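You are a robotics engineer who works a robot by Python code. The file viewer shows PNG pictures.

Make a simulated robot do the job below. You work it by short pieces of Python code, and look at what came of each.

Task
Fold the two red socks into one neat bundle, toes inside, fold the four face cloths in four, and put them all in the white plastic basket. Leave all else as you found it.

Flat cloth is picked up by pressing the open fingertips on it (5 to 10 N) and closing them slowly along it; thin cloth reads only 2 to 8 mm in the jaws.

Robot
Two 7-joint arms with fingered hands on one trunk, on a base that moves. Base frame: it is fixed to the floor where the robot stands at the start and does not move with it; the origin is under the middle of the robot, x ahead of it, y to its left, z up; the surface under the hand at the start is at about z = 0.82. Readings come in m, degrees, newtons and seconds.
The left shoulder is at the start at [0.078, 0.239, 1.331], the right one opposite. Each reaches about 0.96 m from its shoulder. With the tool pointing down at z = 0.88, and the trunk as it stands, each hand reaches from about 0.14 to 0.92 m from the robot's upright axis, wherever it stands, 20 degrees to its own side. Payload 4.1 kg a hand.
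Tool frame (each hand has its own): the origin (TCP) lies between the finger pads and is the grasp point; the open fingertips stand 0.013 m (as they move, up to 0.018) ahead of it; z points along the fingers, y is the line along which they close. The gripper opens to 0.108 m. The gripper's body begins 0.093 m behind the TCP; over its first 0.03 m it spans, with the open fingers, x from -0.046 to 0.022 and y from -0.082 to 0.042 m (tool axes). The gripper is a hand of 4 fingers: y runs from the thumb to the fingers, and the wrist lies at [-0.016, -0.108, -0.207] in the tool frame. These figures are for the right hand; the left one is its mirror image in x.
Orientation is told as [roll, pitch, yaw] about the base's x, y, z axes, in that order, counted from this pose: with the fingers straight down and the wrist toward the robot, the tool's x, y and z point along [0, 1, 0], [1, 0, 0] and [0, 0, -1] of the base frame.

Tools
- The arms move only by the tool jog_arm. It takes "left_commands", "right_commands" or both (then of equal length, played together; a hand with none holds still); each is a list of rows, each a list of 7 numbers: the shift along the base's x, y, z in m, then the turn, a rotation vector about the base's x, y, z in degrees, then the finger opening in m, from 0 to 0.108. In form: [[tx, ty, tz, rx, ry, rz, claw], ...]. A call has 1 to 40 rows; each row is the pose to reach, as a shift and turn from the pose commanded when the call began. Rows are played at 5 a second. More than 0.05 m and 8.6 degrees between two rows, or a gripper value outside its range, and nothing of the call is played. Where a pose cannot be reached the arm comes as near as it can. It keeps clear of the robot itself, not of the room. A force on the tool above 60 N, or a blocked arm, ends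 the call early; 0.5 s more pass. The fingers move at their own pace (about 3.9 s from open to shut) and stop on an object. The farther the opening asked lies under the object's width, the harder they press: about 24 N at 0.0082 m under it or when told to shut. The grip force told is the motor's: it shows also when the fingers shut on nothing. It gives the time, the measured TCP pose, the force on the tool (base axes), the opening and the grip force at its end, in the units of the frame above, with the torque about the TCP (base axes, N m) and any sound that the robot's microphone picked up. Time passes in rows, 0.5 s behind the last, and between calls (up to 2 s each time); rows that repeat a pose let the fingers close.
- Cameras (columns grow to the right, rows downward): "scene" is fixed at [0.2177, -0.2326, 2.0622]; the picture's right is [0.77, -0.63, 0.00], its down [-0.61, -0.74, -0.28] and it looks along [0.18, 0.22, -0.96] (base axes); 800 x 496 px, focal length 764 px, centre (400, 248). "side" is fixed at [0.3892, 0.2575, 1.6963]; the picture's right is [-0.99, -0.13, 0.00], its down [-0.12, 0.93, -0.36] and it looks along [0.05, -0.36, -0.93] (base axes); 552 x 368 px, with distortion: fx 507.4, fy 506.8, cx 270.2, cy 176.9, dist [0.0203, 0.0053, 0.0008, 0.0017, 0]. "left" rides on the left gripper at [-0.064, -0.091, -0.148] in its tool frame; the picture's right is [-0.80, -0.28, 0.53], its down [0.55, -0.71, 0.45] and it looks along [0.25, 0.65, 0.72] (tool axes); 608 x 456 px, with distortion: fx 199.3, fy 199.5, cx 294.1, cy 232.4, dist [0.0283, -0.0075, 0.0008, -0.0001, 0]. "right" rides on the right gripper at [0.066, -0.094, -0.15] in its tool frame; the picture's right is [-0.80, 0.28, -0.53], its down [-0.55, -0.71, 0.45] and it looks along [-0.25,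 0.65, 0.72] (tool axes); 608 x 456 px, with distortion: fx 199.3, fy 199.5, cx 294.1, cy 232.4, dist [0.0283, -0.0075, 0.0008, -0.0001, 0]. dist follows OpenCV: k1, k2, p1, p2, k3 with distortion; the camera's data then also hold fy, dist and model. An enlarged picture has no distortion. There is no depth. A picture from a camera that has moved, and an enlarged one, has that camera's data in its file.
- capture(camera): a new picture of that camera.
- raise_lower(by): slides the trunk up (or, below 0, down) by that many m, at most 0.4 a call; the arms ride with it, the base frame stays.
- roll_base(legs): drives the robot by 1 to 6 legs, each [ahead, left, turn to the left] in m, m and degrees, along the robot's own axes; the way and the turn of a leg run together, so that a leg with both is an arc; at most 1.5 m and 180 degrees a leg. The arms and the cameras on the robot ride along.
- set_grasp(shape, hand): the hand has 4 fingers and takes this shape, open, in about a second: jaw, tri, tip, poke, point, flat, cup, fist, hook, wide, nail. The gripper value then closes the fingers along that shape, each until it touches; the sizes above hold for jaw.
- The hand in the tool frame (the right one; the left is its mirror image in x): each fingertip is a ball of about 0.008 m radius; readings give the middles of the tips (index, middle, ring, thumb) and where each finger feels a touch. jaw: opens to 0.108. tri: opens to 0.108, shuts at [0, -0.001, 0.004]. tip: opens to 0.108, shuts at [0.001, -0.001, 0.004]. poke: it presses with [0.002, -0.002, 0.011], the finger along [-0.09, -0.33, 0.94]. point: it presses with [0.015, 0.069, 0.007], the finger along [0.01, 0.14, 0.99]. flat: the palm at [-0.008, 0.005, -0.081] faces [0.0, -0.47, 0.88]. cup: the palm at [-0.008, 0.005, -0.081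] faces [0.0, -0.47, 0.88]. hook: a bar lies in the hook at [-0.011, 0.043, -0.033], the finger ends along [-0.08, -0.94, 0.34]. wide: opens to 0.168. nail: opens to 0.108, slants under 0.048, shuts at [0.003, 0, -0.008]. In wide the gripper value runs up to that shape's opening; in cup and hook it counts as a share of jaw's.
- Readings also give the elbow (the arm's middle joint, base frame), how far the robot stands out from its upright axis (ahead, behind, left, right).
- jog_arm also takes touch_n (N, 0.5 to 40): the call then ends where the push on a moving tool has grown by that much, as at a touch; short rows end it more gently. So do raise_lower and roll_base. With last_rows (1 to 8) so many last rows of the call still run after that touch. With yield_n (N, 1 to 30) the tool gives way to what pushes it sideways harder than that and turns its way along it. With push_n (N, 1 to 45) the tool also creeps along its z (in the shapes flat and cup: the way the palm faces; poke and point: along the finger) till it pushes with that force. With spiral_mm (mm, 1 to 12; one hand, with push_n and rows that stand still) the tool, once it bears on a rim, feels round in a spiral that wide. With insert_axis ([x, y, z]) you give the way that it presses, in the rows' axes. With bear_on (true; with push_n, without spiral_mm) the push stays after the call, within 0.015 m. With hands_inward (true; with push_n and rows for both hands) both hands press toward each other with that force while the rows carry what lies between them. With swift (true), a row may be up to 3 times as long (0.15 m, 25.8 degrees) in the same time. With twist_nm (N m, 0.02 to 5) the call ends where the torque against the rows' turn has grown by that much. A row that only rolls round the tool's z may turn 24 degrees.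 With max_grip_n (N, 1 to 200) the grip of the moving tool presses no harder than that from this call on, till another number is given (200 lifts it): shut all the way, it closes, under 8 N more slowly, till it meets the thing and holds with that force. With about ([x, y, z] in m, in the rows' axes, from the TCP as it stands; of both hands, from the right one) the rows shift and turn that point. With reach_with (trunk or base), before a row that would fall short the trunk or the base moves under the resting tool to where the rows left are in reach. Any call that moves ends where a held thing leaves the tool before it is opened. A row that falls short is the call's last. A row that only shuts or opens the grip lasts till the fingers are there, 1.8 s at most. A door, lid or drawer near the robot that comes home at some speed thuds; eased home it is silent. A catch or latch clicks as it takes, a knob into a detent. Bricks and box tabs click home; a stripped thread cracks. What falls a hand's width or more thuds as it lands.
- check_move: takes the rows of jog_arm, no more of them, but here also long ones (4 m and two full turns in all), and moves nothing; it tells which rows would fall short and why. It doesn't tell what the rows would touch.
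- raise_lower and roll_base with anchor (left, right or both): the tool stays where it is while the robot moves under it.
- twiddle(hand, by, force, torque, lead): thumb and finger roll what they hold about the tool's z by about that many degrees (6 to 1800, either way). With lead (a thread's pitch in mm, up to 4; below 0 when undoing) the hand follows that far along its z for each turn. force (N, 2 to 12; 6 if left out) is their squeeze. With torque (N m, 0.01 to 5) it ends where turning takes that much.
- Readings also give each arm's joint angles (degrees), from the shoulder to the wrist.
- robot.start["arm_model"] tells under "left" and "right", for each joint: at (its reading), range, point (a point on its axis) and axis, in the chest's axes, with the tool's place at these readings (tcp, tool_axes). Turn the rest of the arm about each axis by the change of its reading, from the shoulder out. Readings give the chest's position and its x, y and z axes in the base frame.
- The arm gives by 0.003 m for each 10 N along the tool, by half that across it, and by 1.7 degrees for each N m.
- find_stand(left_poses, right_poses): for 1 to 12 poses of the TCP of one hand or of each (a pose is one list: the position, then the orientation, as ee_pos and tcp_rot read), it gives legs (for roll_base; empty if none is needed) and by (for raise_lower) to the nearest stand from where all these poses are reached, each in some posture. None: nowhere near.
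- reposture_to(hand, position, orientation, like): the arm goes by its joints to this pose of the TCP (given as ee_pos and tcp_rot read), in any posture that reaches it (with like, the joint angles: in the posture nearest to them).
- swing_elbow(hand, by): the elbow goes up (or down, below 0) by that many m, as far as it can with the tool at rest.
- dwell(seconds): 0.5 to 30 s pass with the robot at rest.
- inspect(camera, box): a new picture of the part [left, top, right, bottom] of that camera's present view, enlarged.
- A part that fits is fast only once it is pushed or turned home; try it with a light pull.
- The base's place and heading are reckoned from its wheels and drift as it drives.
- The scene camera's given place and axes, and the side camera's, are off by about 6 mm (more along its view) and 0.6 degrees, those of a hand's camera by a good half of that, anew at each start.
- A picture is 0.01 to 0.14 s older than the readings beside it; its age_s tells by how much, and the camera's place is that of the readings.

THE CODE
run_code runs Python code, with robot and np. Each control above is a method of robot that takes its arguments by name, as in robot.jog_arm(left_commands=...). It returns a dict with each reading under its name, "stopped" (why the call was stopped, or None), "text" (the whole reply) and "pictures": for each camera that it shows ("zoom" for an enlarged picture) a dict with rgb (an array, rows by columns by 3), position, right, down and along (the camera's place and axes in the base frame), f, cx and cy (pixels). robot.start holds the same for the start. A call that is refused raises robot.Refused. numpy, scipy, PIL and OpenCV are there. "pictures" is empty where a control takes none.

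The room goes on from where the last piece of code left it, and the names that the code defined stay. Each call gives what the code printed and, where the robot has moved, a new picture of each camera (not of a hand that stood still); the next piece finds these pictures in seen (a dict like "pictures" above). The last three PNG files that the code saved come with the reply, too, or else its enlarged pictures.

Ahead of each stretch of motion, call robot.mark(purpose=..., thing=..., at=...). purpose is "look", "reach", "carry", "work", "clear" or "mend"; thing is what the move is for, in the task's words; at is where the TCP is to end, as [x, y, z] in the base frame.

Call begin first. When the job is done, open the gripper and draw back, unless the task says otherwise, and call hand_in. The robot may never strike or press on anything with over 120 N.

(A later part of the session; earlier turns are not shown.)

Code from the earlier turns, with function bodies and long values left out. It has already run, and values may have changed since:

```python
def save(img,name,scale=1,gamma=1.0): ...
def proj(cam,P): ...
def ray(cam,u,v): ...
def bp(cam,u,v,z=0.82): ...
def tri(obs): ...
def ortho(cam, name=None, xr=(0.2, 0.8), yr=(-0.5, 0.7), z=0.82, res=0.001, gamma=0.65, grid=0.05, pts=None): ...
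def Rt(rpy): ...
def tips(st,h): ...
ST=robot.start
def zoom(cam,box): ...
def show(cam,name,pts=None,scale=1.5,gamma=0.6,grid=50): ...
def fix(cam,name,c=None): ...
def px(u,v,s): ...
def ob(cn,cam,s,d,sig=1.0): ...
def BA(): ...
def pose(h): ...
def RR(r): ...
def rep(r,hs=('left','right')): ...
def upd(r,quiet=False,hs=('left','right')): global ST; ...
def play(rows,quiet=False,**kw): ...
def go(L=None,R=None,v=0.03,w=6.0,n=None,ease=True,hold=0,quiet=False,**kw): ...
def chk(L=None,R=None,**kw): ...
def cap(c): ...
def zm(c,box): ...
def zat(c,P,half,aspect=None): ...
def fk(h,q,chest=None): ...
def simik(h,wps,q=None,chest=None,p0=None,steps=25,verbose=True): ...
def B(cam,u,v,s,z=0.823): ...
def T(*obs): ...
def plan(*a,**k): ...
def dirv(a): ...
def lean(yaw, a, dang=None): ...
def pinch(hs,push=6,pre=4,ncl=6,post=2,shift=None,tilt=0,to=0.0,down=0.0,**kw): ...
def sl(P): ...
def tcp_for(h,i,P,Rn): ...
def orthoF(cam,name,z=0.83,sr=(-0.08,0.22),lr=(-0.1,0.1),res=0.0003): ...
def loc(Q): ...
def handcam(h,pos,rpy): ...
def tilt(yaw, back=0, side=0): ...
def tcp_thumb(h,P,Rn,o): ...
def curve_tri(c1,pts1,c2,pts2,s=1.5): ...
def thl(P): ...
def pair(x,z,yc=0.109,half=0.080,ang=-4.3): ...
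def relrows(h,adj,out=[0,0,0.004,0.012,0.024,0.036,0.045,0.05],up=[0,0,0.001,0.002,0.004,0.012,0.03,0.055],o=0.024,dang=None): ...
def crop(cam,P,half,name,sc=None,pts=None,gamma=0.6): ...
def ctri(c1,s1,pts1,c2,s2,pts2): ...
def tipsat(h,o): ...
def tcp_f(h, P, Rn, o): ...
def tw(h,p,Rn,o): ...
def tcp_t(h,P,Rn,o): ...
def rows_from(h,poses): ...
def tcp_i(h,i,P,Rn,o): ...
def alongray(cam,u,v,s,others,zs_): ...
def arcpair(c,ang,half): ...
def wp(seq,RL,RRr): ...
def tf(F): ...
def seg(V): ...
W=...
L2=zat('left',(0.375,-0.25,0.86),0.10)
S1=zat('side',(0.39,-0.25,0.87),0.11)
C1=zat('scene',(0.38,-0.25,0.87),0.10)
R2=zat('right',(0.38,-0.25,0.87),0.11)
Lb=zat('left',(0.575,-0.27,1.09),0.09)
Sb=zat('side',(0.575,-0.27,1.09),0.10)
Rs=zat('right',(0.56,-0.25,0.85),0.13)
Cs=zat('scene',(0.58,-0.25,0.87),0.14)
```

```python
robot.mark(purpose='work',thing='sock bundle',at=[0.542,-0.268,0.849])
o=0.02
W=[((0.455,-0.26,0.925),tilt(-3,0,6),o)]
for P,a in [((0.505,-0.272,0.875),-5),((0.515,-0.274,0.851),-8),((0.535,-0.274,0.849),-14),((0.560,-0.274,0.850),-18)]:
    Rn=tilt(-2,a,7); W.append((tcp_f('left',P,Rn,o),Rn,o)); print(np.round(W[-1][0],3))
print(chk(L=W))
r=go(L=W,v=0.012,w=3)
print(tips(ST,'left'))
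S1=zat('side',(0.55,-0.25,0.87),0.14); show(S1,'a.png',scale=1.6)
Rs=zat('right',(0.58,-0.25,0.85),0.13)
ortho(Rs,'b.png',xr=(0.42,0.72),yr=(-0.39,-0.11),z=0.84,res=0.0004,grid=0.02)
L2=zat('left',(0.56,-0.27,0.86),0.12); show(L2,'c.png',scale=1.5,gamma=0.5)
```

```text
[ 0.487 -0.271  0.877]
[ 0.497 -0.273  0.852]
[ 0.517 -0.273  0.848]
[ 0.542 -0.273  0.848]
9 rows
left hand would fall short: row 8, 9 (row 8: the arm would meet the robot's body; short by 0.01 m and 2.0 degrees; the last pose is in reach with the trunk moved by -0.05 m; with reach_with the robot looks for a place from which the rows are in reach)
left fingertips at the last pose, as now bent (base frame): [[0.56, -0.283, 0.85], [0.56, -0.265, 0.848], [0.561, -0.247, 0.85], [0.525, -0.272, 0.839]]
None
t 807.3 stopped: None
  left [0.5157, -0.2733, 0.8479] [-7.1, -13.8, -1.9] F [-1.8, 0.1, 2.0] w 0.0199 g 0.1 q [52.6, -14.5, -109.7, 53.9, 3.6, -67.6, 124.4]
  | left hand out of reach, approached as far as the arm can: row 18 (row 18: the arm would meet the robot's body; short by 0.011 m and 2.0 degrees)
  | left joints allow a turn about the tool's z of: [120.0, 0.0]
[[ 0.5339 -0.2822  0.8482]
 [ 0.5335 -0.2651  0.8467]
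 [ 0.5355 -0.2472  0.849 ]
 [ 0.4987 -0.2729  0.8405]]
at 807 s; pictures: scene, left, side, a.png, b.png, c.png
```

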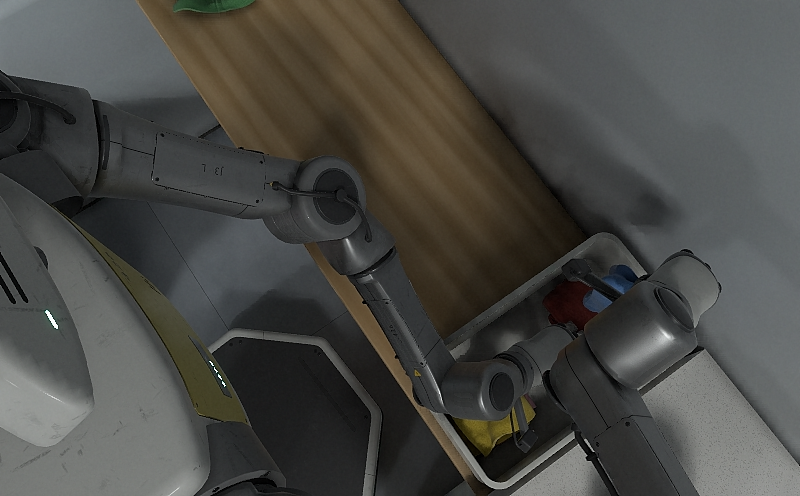

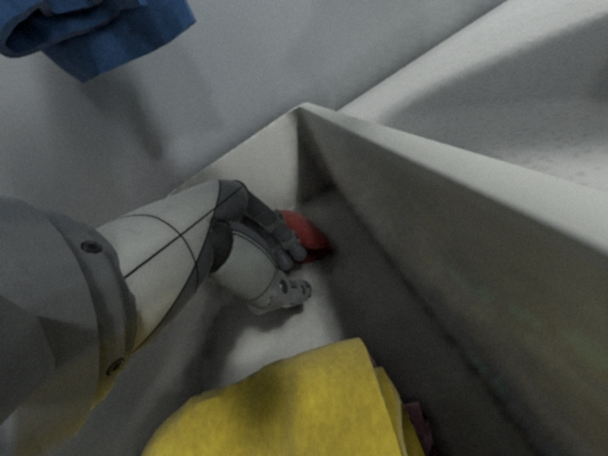

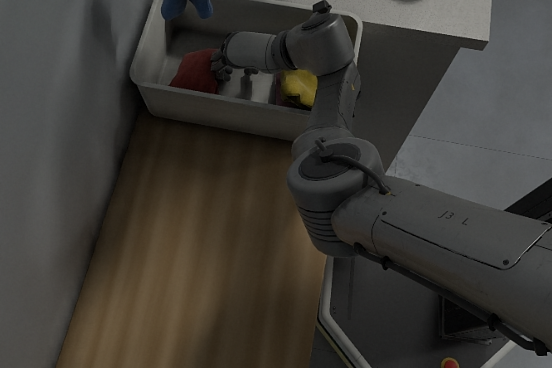

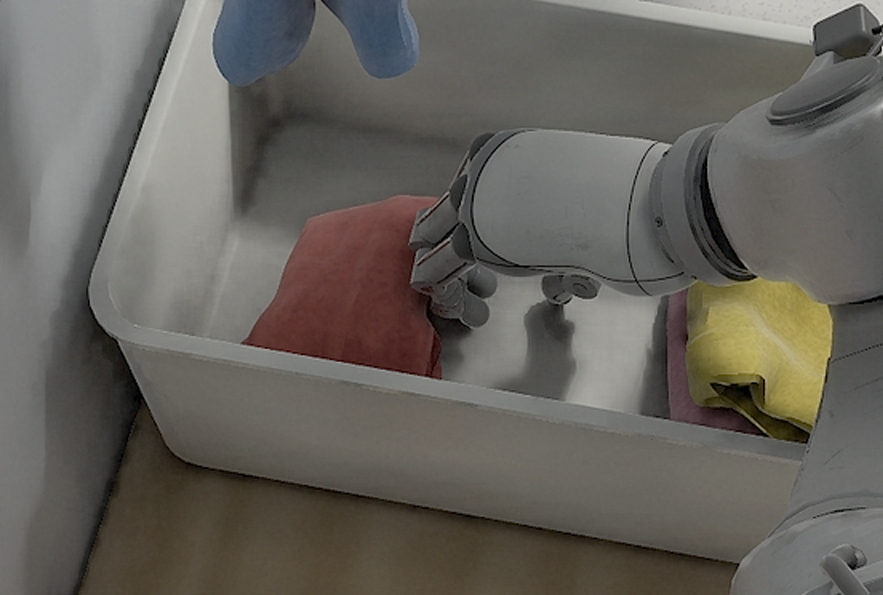

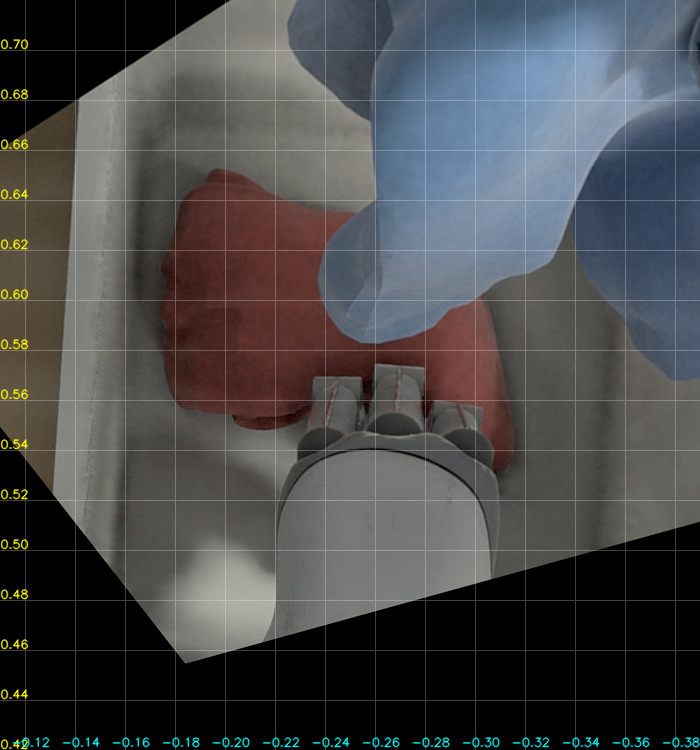

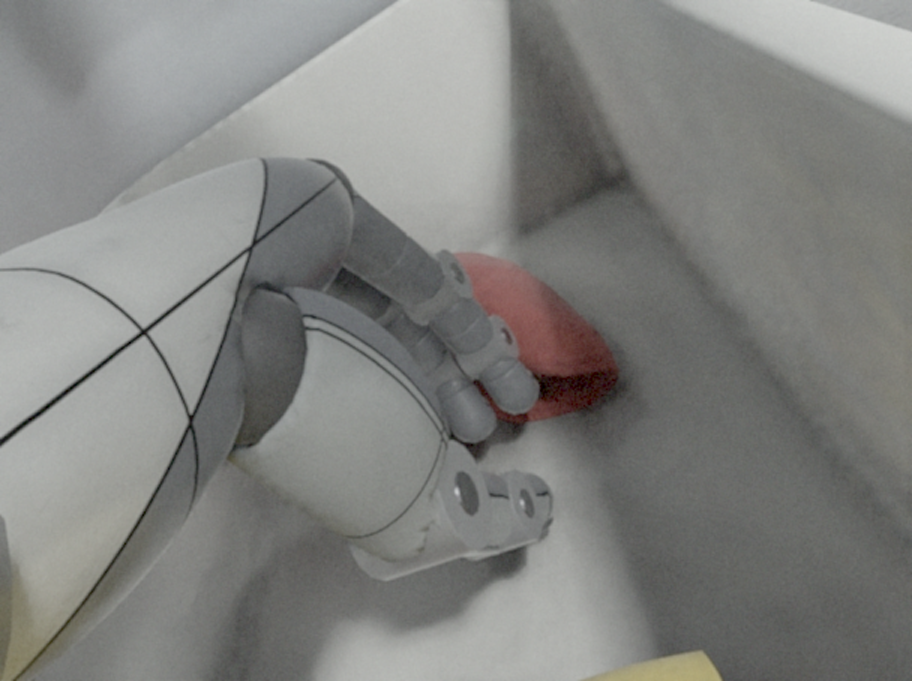

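```python
o=0.02
W=[]
for P,a in [((0.550,-0.272,0.846),-9),((0.574,-0.268,0.845),-7)]:
    Rn=tilt(-5,a,7); W.append((tcp_f('left',P,Rn,o),Rn,o)); print(np.round(W[-1][0],3))
chk(L=W)
```

```text
[ 0.532 -0.27   0.847]
[ 0.556 -0.266  0.847]
4 rows
every row is in reach
left fingertips at the last pose, as now bent (base frame): [[0.574, -0.277, 0.845], [0.575, -0.259, 0.844], [0.577, -0.241, 0.846], [0.538, -0.264, 0.841]]
at 807 s; pictures: scene, side
```

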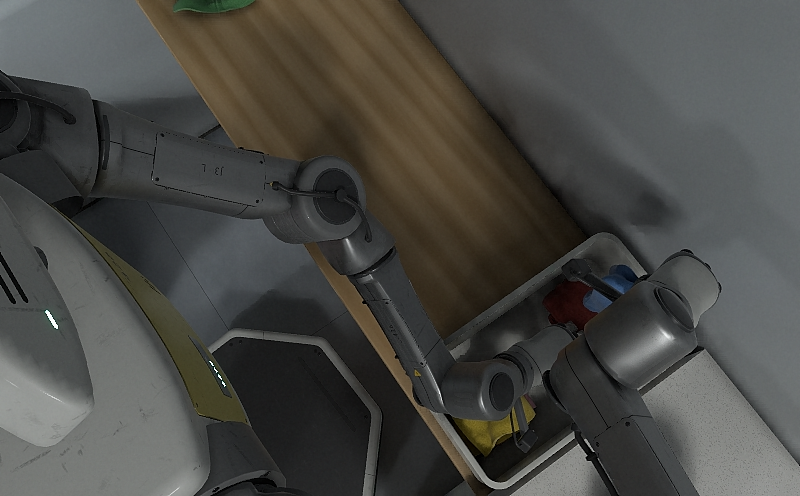

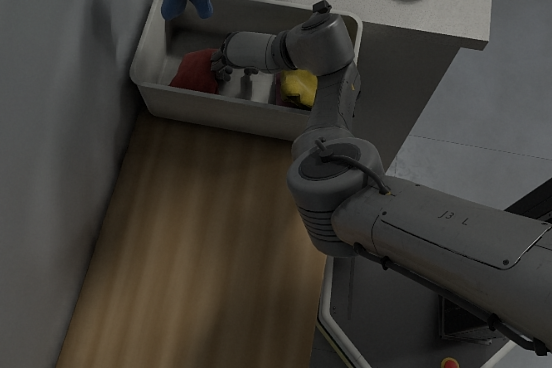

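```python
robot.mark(purpose='work',thing='sock bundle',at=[0.556,-0.266,0.847])
r=go(L=W,v=0.008,w=2)
Rs=zat('right',(0.60,-0.25,0.85),0.13)
ortho(Rs,'b.png',xr=(0.42,0.72),yr=(-0.39,-0.11),z=0.84,res=0.0004,grid=0.02)
S1=zat('side',(0.57,-0.25,0.87),0.14); show(S1,'a.png',scale=1.6)
```

```text
t 809.4 stopped: None
  left [0.556, -0.2661, 0.8465] [-7.1, -7.3, -5.0] F [-0.7, -0.1, 0.9] w 0.0199 g 0.0 q [55.6, -12.5, -105.4, 50.8, 11.1, -57.3, 115.8]
  | left joints allow a turn about the tool's z of: [90.0, 0.0]
at 811 s; pictures: scene, left, side, b.png, a.png
```

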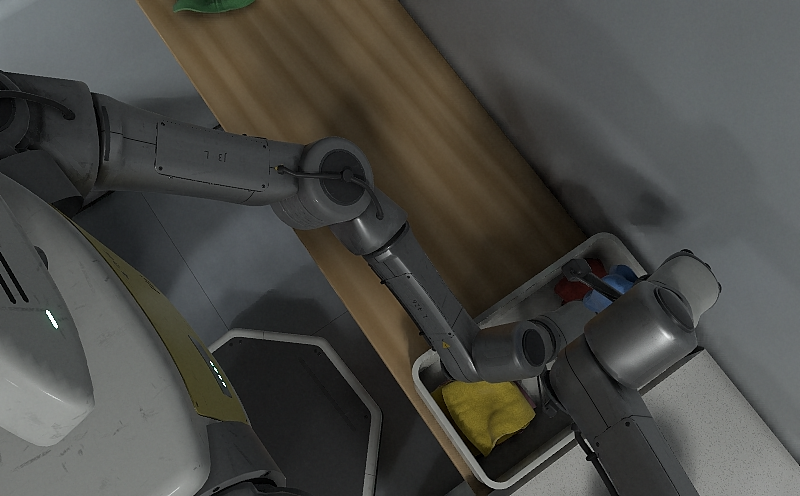

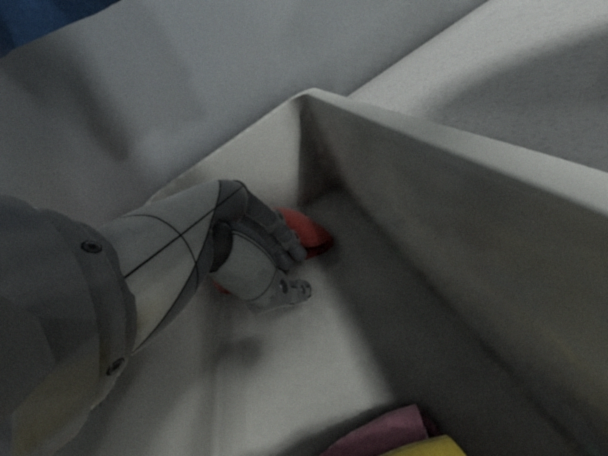

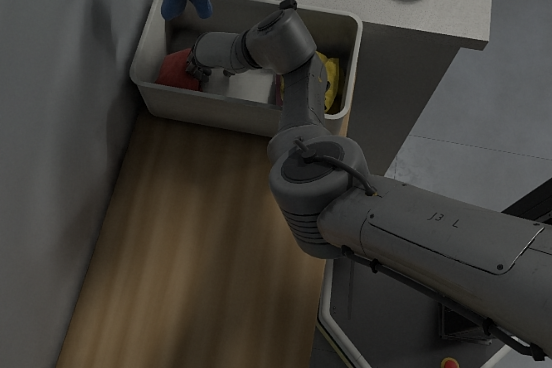

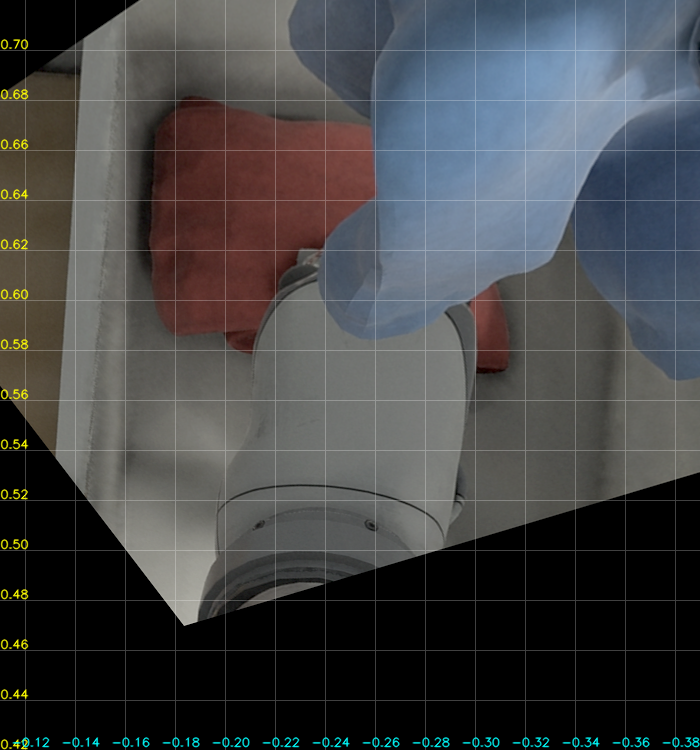

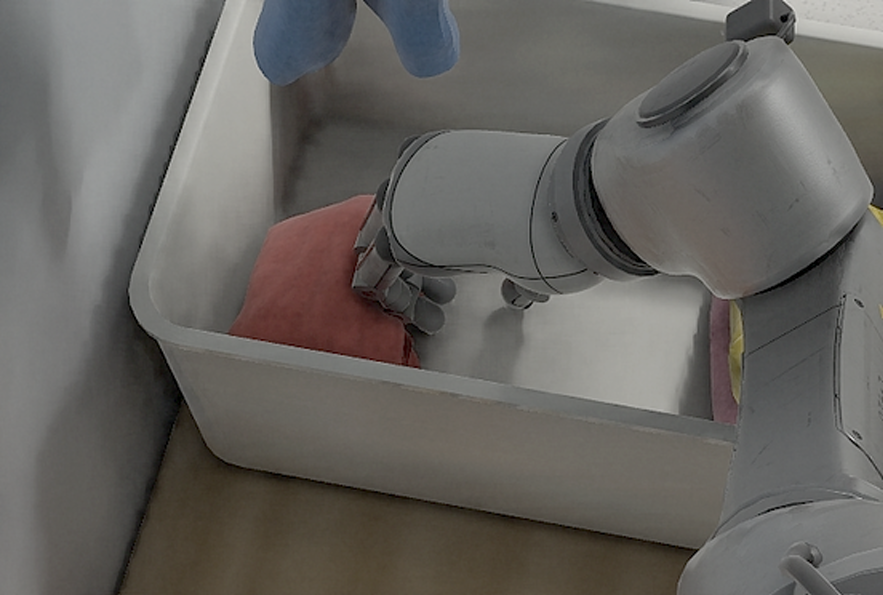

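```python
robot.mark(purpose='reach',thing='green face cloth',at=[0.45,0.50,1.0])
o=0.02
W=[((0.53,-0.262,0.856),tilt(-5,-5,6),o),((0.485,-0.25,0.915),tilt(-4,0,4),o),((0.455,-0.22,0.985),tilt(-2,2,2),o),((0.45,-0.13,1.025),tilt(0,2,0),0.03),((0.45,0.15,1.03),tilt(0,0,0),0.05),((0.45,0.50,1.0),tilt(0,0,0),0.05)]
chk(L=W)
r=go(L=W,v=0.035,w=5)
G1=zat('left',(0.50,0.64,0.84),0.16); show(G1,'a.png',scale=1.5)
G2=zat('scene',(0.50,0.62,0.84),0.16); show(G2,'b.png',scale=1.2)
S1=zat('side',(0.53,-0.25,0.9),0.19); show(S1,'c.png',scale=1.6)
```

```text
32 rows
every row is in reach
left fingertips at the last pose, as now bent (base frame): [[0.468, 0.492, 0.995], [0.467, 0.51, 0.996], [0.468, 0.527, 1.0], [0.431, 0.501, 0.997]]
t 818.9 stopped: None
  left [0.4502, 0.4998, 1.0001] [0.1, 0.2, 0.2] F [-0.2, -1.3, 1.5] w 0.0473 g 0.1 q [36.3, 97.9, -93.9, 113.9, -16.8, -20.5, 115.6]
  | left joints allow a turn about the tool's z of: [10.0, -110.0]
at 819 s; pictures: scene, left, side, a.png, b.png, c.png
```

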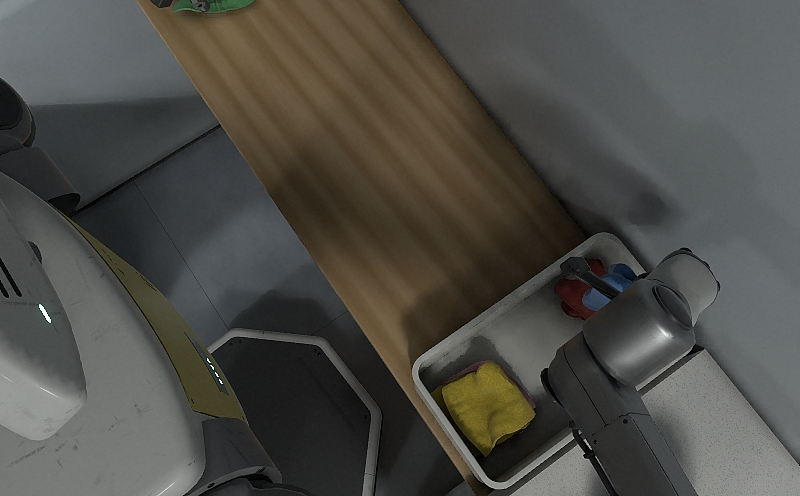

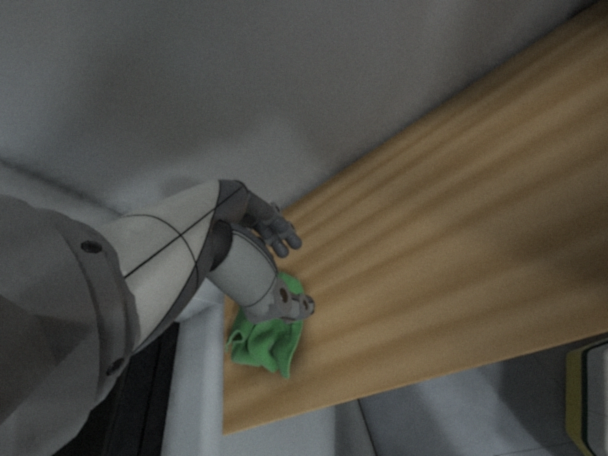

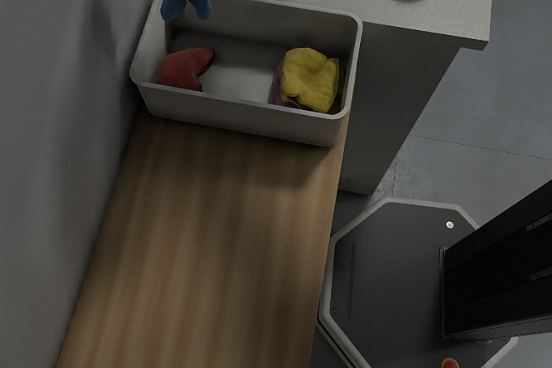

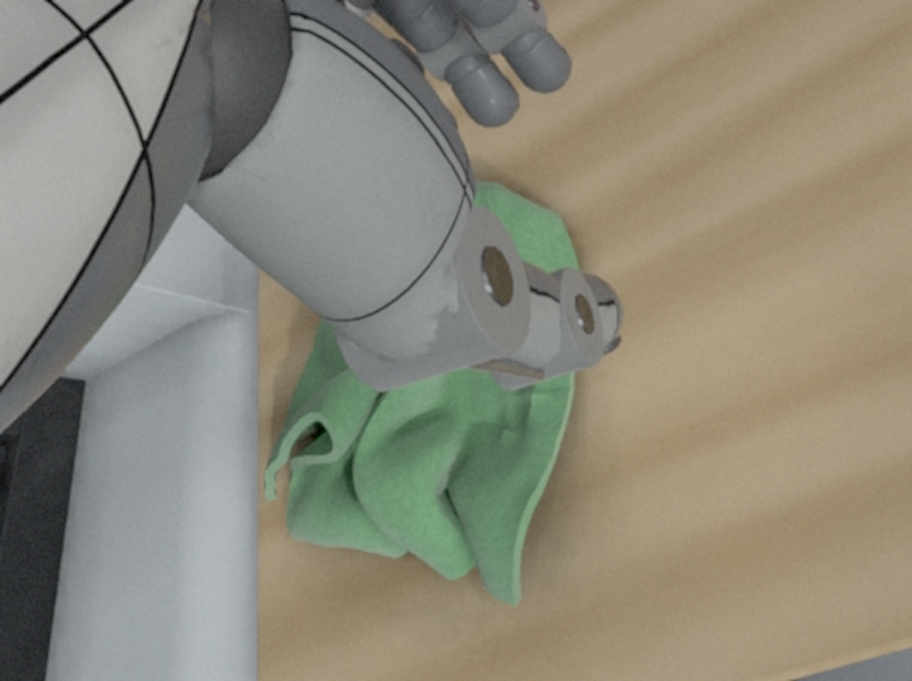

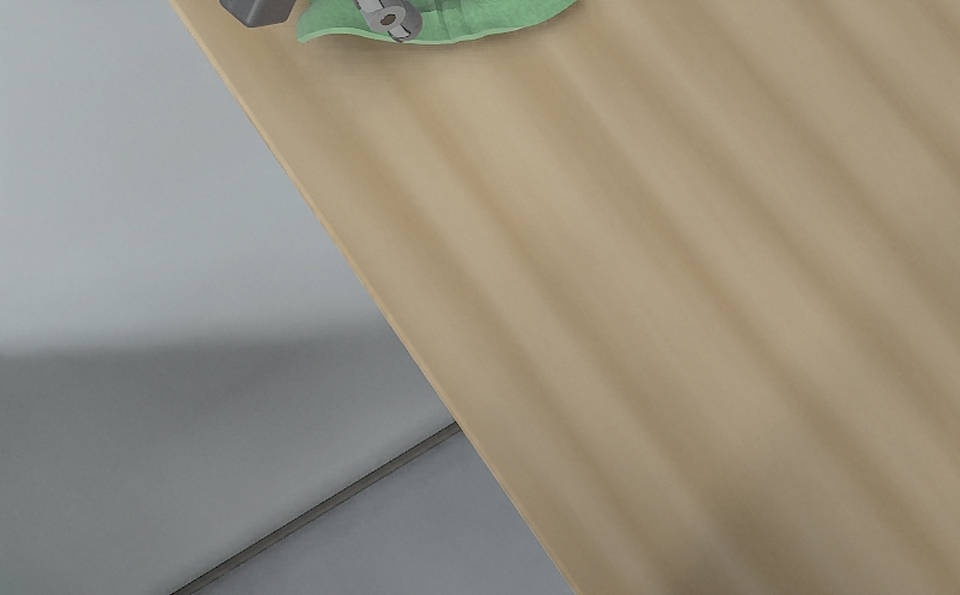

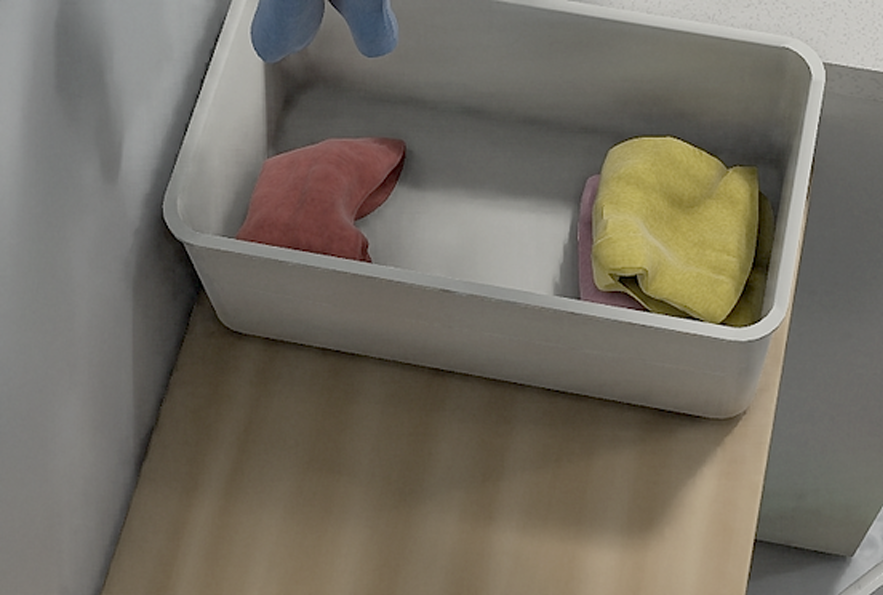

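```python
Rb=zat('right',(0.575,-0.27,1.09),0.10); show(Rb,'a.png',scale=1.5)
Lf=zat('left',(0.575,-0.27,1.10),0.13); show(Lf,'b.png',scale=1.5)
print(Lf['position'])
show(Lb,'c.png',scale=1.5)
print(Lb['position'],Rb['position'])
```

```text
[0.3543 0.4333 1.1542]
[ 0.3279 -0.3042  1.1556] [ 0.4899 -0.1969  1.2952]
at 819 s; pictures: a.png, b.png, c.png
```

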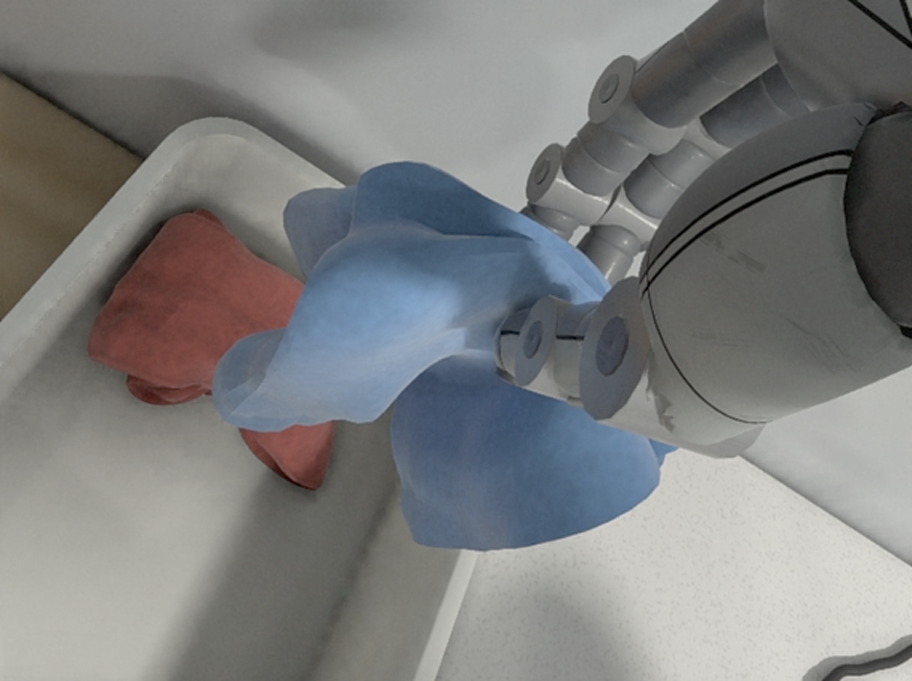

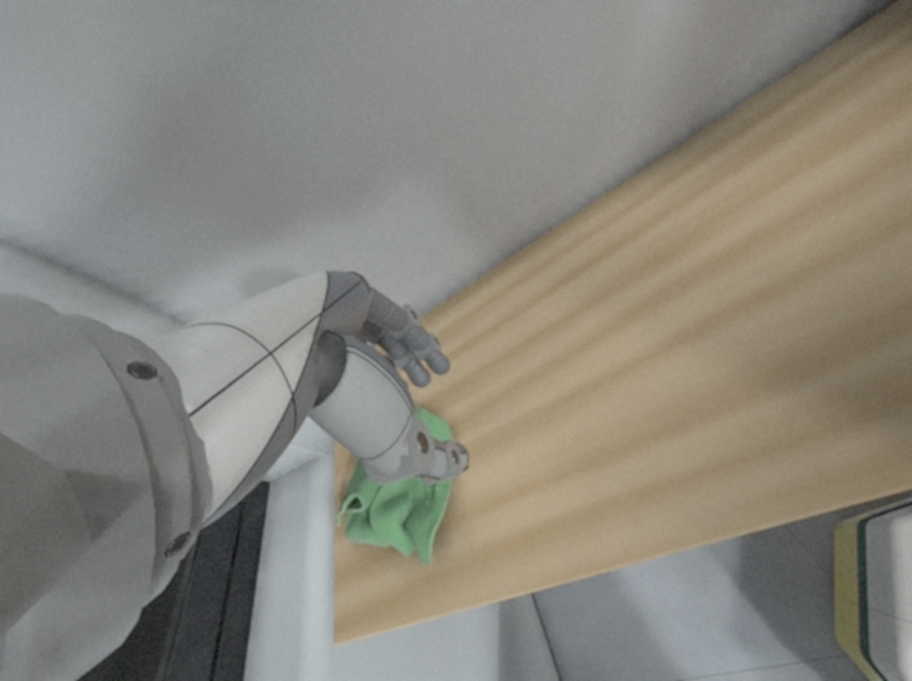

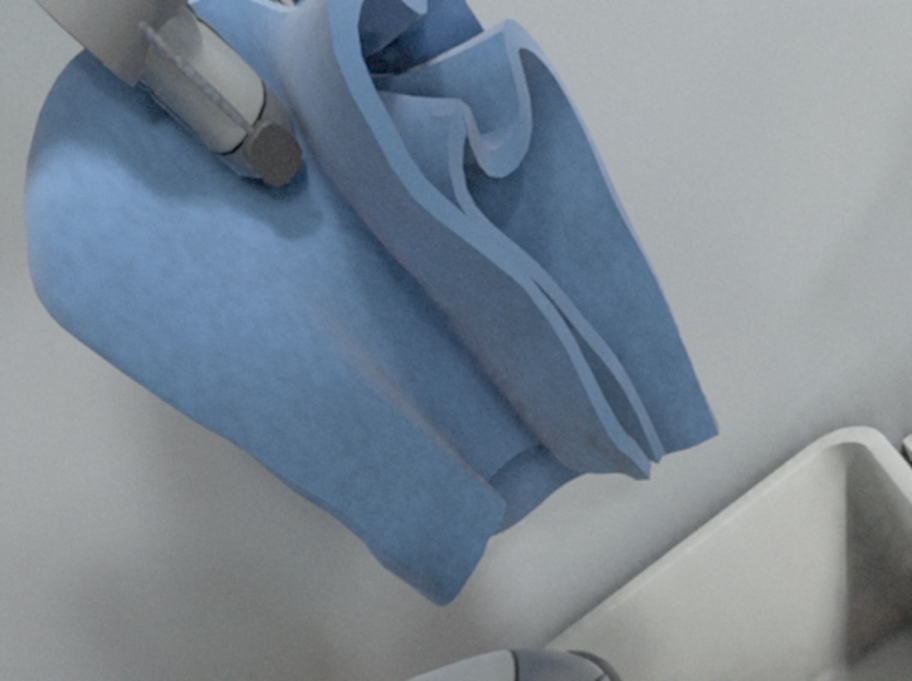

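```python
print('left tip',T((Lb,443,603,1.5),(Rb,222,410,1.5)))
print('left bulge',T((Lb,45,305,1.5),(Rb,375,420,1.5)))
print('right tip',T((Lb,648,478,1.5),(Rb,415,543,1.5)))
def xplane(cam,u,v,s,x):
    p=np.array(cam['position']); q=B(cam,u,v,s,0.0); d=q-p
    return p+d*(x-p[0])/d[0]
for nm,(u,v) in {'left tip':(443,603),'left inner':(500,500),'valley':(545,447),'right tip':(648,478),'right2':(660,462),'far right':(718,433),'left bulge':(45,305)}.items():
    print(nm,[np.round(xplane(Lb,u,v,1.5,x),3) for x in (0.54,0.57,0.60)])
W=[((0.61,-0.255,1.04),lean(-2,-10),0),((0.62,-0.25,0.975),lean(-2,-22),0),((0.585,-0.25,0.94),lean(-2,-26),0),((0.54,-0.25,0.91),lean(-2,-24),0),((0.50,-0.25,0.88),lean(-2,-12),0),((0.475,-0.25,0.858),lean(-2,0),0)]
chk(R=W)
simik('right',[(w[0],w[1]) for w in W])
```

```text
left tip (array([ 0.5412, -0.2242,  1.0574]), np.float64(0.9))
left bulge (array([ 0.5278, -0.2333,  1.1484]), np.float64(27.4))
right tip (array([ 0.5308, -0.2916,  1.0531]), np.float64(4.6))
left tip [array([ 0.54 , -0.224,  1.058]), array([ 0.57 , -0.213,  1.044]), array([ 0.6  , -0.202,  1.03 ])]
left inner [array([ 0.54 , -0.256,  1.068]), array([ 0.57 , -0.249,  1.056]), array([ 0.6  , -0.243,  1.043])]
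valley [array([ 0.54 , -0.274,  1.07 ]), array([ 0.57 , -0.27 ,  1.058]), array([ 0.6  , -0.266,  1.046])]
right tip [array([ 0.54 , -0.289,  1.047]), array([ 0.57 , -0.287,  1.032]), array([ 0.6  , -0.285,  1.017])]
right2 [array([ 0.54 , -0.295,  1.049]), array([ 0.57 , -0.293,  1.033]), array([ 0.6  , -0.292,  1.018])]
far right [array([ 0.54 , -0.311,  1.044]), array([ 0.57 , -0.312,  1.029]), array([ 0.6  , -0.313,  1.013])]
left bulge [array([ 0.54 , -0.222,  1.145]), array([ 0.57 , -0.21 ,  1.144]), array([ 0.6  , -0.198,  1.142])]
16 rows
every row is in reach
right fingertips at the last pose, as now bent (base frame): [[0.485, -0.243, 0.854], [0.485, -0.262, 0.854], [0.478, -0.28, 0.857], [0.461, -0.251, 0.854]]
right [ 0.61  -0.255  1.04 ] err 0.000 q [ 51.  66. -86. 119.   7. -61.  99.] elbow [ 0.303 -0.541  1.335] wrist [ 0.467 -0.266  1.225]
right [ 0.62  -0.25   0.975] err 0.000 q [ 40.  58. -85. 107. -19. -59. 110.] elbow [ 0.284 -0.524  1.262] wrist [ 0.442 -0.26   1.126]
right [ 0.585 -0.25   0.94 ] err 0.000 q [ 33.  56. -86. 104. -31. -61. 116.] elbow [ 0.257 -0.523  1.231] wrist [ 0.397 -0.26   1.079]
right [ 0.54 -0.25  0.91] err 0.000 q [ 29.  56. -87. 105. -35. -62. 118.] elbow [ 0.236 -0.526  1.218] wrist [ 0.356 -0.26   1.055]
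right [ 0.5  -0.25  0.88] err 0.000 q [ 30.  57. -90. 109. -23. -61. 113.] elbow [ 0.237 -0.53   1.225] wrist [ 0.351 -0.261  1.06 ]
right [ 0.475 -0.25   0.858] err 0.000 q [ 33.  58. -93. 111.  -8. -58. 107.] elbow [ 0.251 -0.529  1.236] wrist [ 0.366 -0.262  1.065]
at 819 s; pictures: scene, side
```

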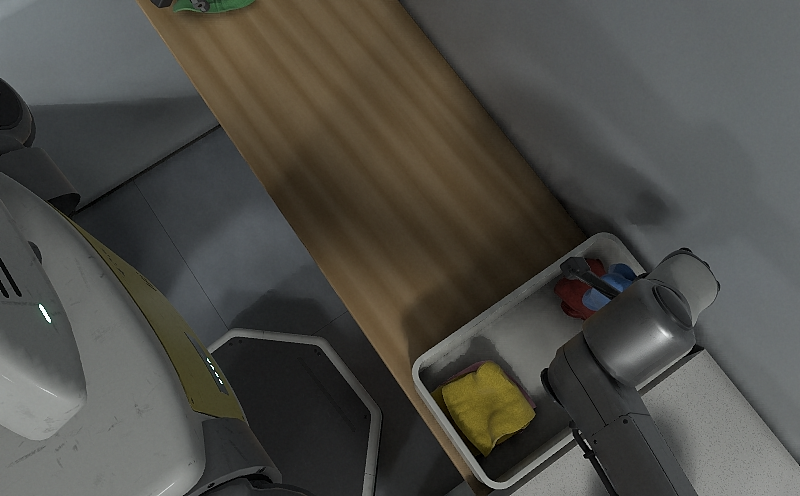

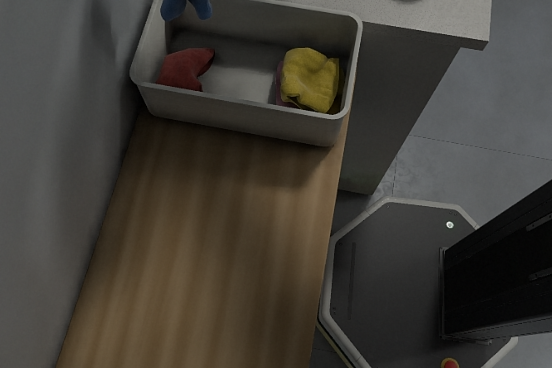

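```python
robot.mark(purpose='carry',thing='blue face cloth',at=[0.472,-0.262,0.856])
W=[((0.595,-0.264,1.06),lean(-3,-3),0),((0.605,-0.262,1.01),lean(-3,-10),0),((0.628,-0.262,0.982),lean(-3,-22),0)]
r=go(R=W,v=0.018,w=4)
Rb=zat('right',(0.625,-0.255,0.93),0.11); show(Rb,'a.png',scale=1.5)
S1=zat('side',(0.60,-0.25,0.93),0.13); show(S1,'c.png',scale=1.6)
```

```text
t 822.8 stopped: None
  right [0.628, -0.2637, 0.9823] [0.2, -22.3, -3.0] F [0.4, 1.5, -1.1] w 0.0038 g 14.2 q [39.1, 59.6, -83.4, 107.1, -18.6, -58.0, 109.7]
  | right joints allow a turn about the tool's z of: [100.0, -340.0]
at 824 s; pictures: scene, right, side, a.png, c.png
```

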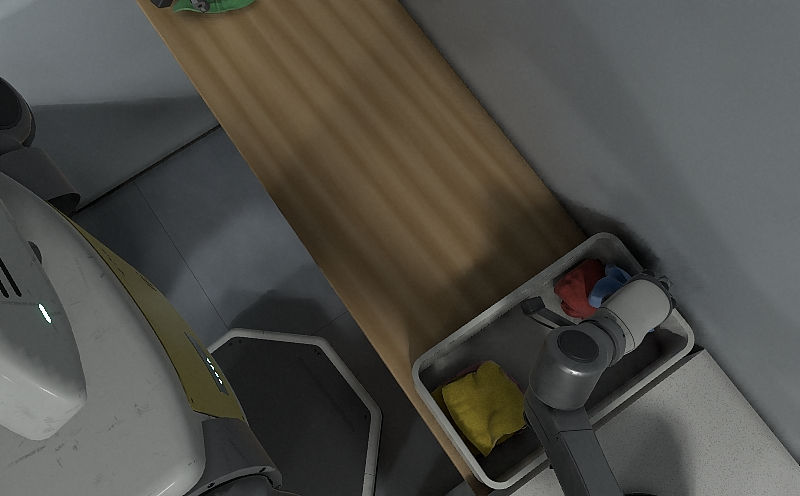

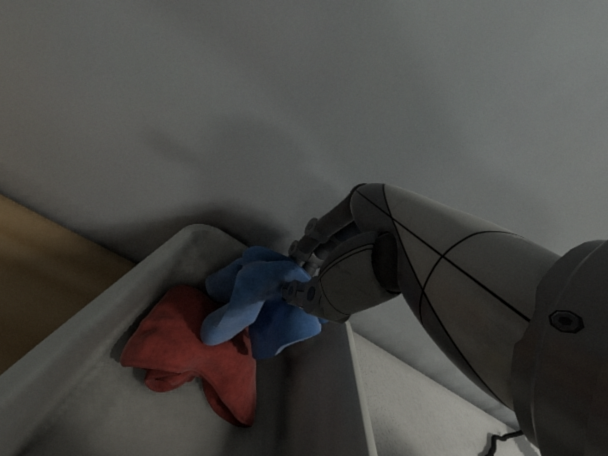

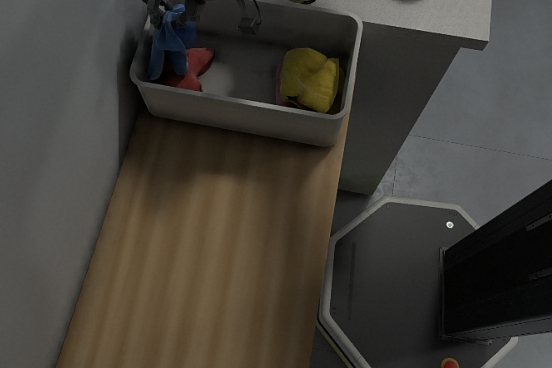

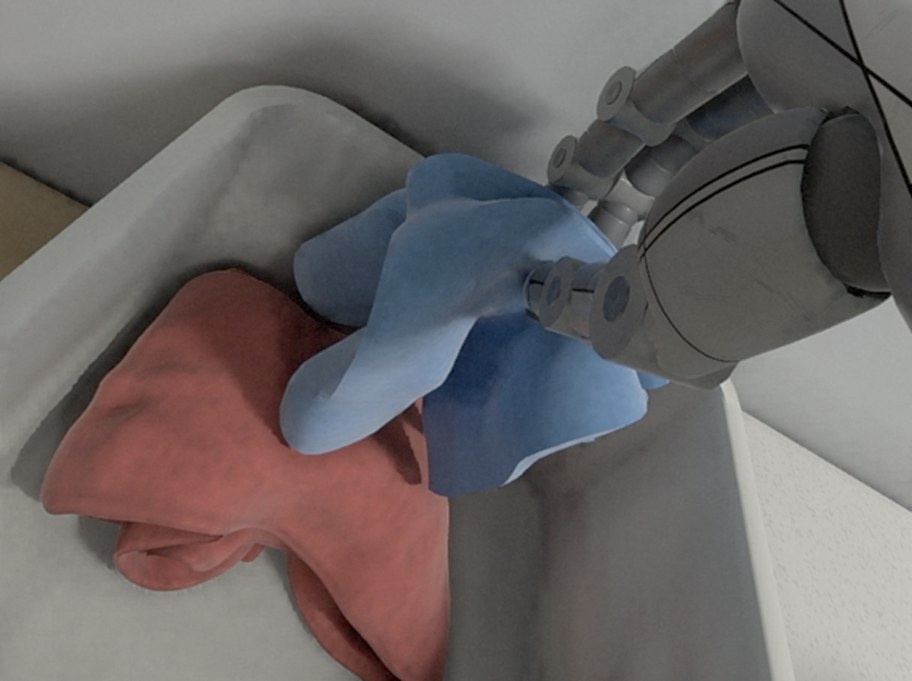

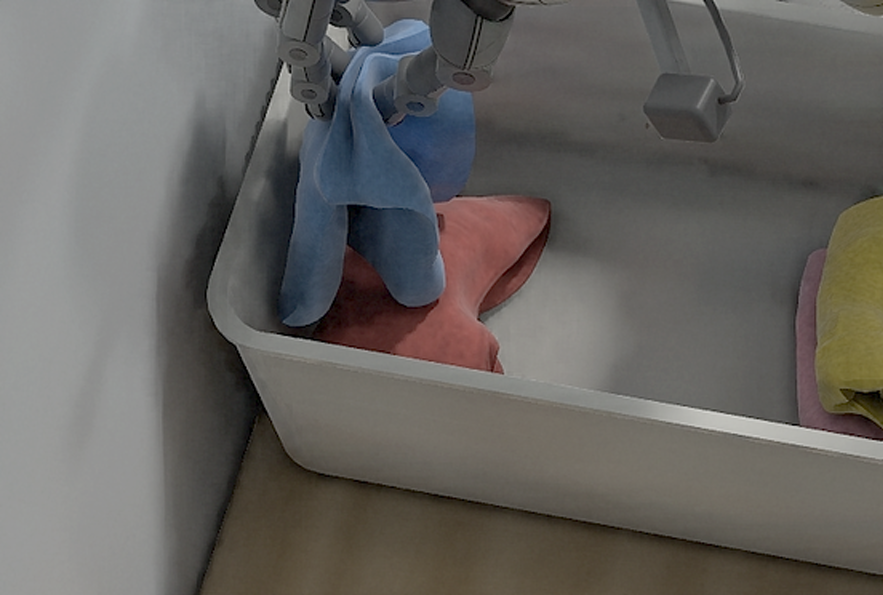

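```python
print('left tip',T((Rb,300,450,1.5),(S1,418,306,1.6)))
print('right tip',T((Rb,503,487,1.5),(S1,473,165,1.6)),T((Rb,440,495,1.5),(S1,458,196,1.6)))
print('far left tip',T((Rb,298,265,1.5),(S1,287,322,1.6)))
print('sock mark',T((Rb,413,455,1.5),(S1,441,220,1.6)))
print('sock notch',T((Rb,262,535,1.5),(S1,476,318,1.6)))
```

```text
left tip (array([ 0.6201, -0.2384,  0.8549]), np.float64(0.5))
right tip (array([ 0.5929, -0.2796,  0.9205]), np.float64(8.9)) (array([ 0.6034, -0.2783,  0.8901]), np.float64(0.3))
far left tip (array([ 0.6699, -0.2059,  0.8811]), np.float64(2.3))
sock mark (array([ 0.6086, -0.2633,  0.894 ]), np.float64(2.9))
sock notch (array([ 0.5929, -0.2373,  0.8525]), np.float64(0.7))
at 824 s; pictures: none, as the robot has not moved
```

```python
W=[((0.622,-0.262,0.964),lean(-3,-25),0),((0.60,-0.26,0.942),lean(-3,-26),0),((0.572,-0.26,0.921),lean(-3,-26),0)]
r=go(R=W,v=0.009,w=3)
Rb=zat('right',(0.59,-0.255,0.89),0.11); show(Rb,'a.png',scale=1.5)
S1=zat('side',(0.58,-0.25,0.90),0.13); show(S1,'c.png',scale=1.6)
```

```text
t 826.6 stopped: None
  right [0.5723, -0.2601, 0.9207] [-0.1, -26.2, -2.8] F [-1.5, 1.0, 0.0] w 0.0042 g 14.3 q [30.3, 56.1, -85.5, 102.8, -34.9, -60.9, 118.3]
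  | right joints allow a turn about the tool's z of: [150.0, -340.0]
at 829 s; pictures: scene, right, side, a.png, c.png
```

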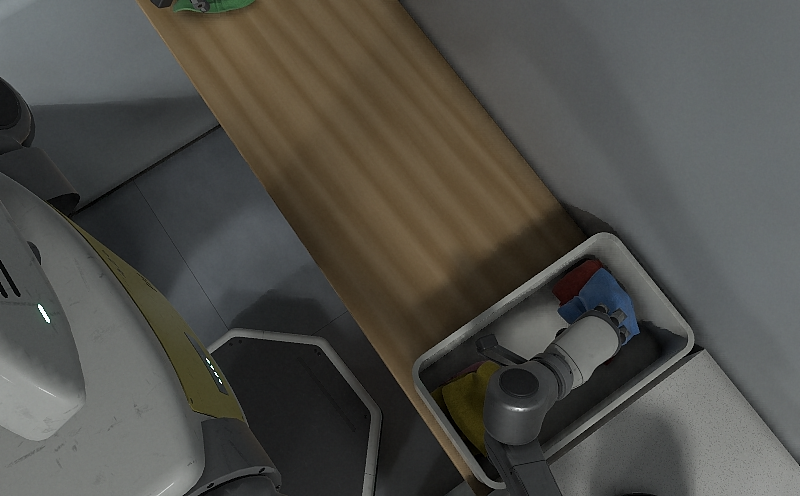

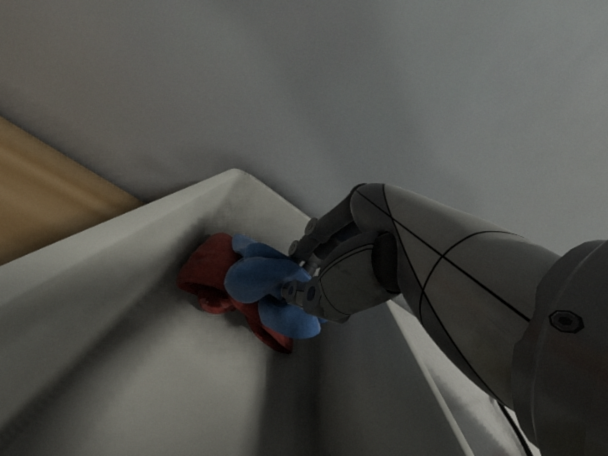

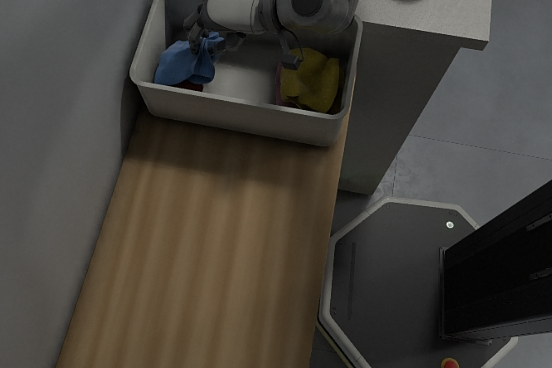

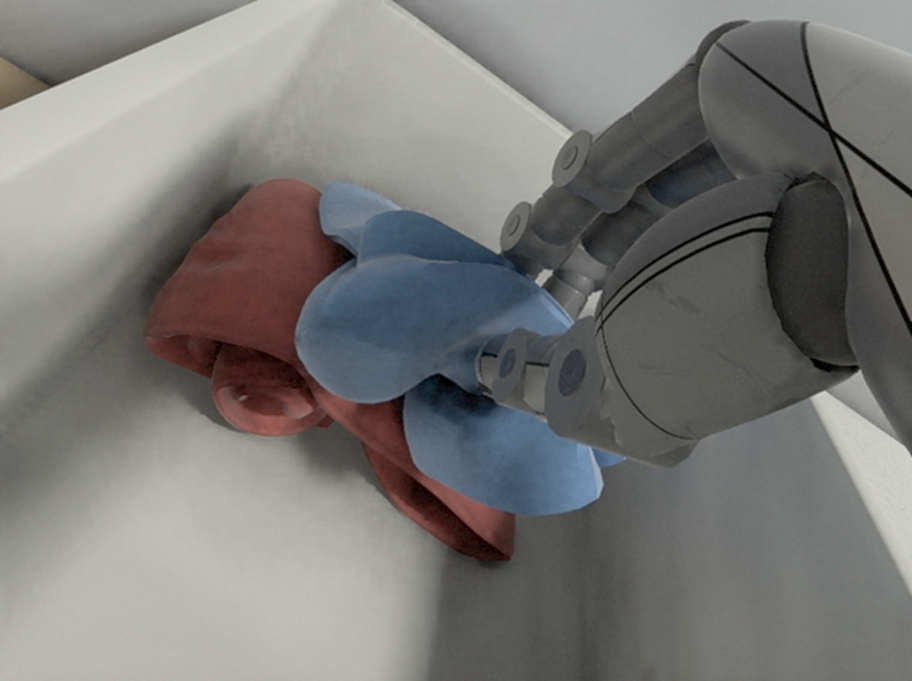

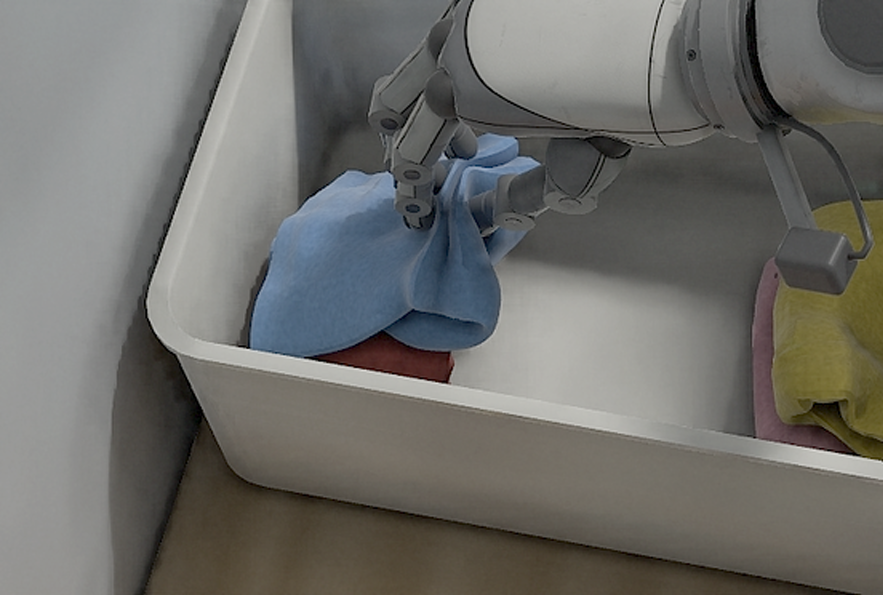

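```python
W=[((0.548,-0.26,0.910),lean(-3,-26),0),((0.525,-0.26,0.895),lean(-3,-24),0)]
r=go(R=W,v=0.008,w=3)
Rb=zat('right',(0.56,-0.255,0.88),0.11); show(Rb,'a.png',scale=1.5)
S1=zat('side',(0.55,-0.25,0.89),0.13); show(S1,'c.png',scale=1.6)
C1=zat('scene',(0.57,-0.25,0.88),0.11); show(C1,'b.png',scale=1.2)
```

```text
t 833.5 stopped: None
  right [0.5246, -0.2599, 0.8948] [0.1, -24.0, -2.9] F [0.7, 0.4, -1.0] w 0.0042 g 13.6 q [26.3, 56.5, -87.1, 104.6, -37.8, -62.7, 119.7]
  | right joints allow a turn about the tool's z of: [150.0, -60.0]
at 834 s; pictures: scene, right, side, a.png, c.png, b.png
```

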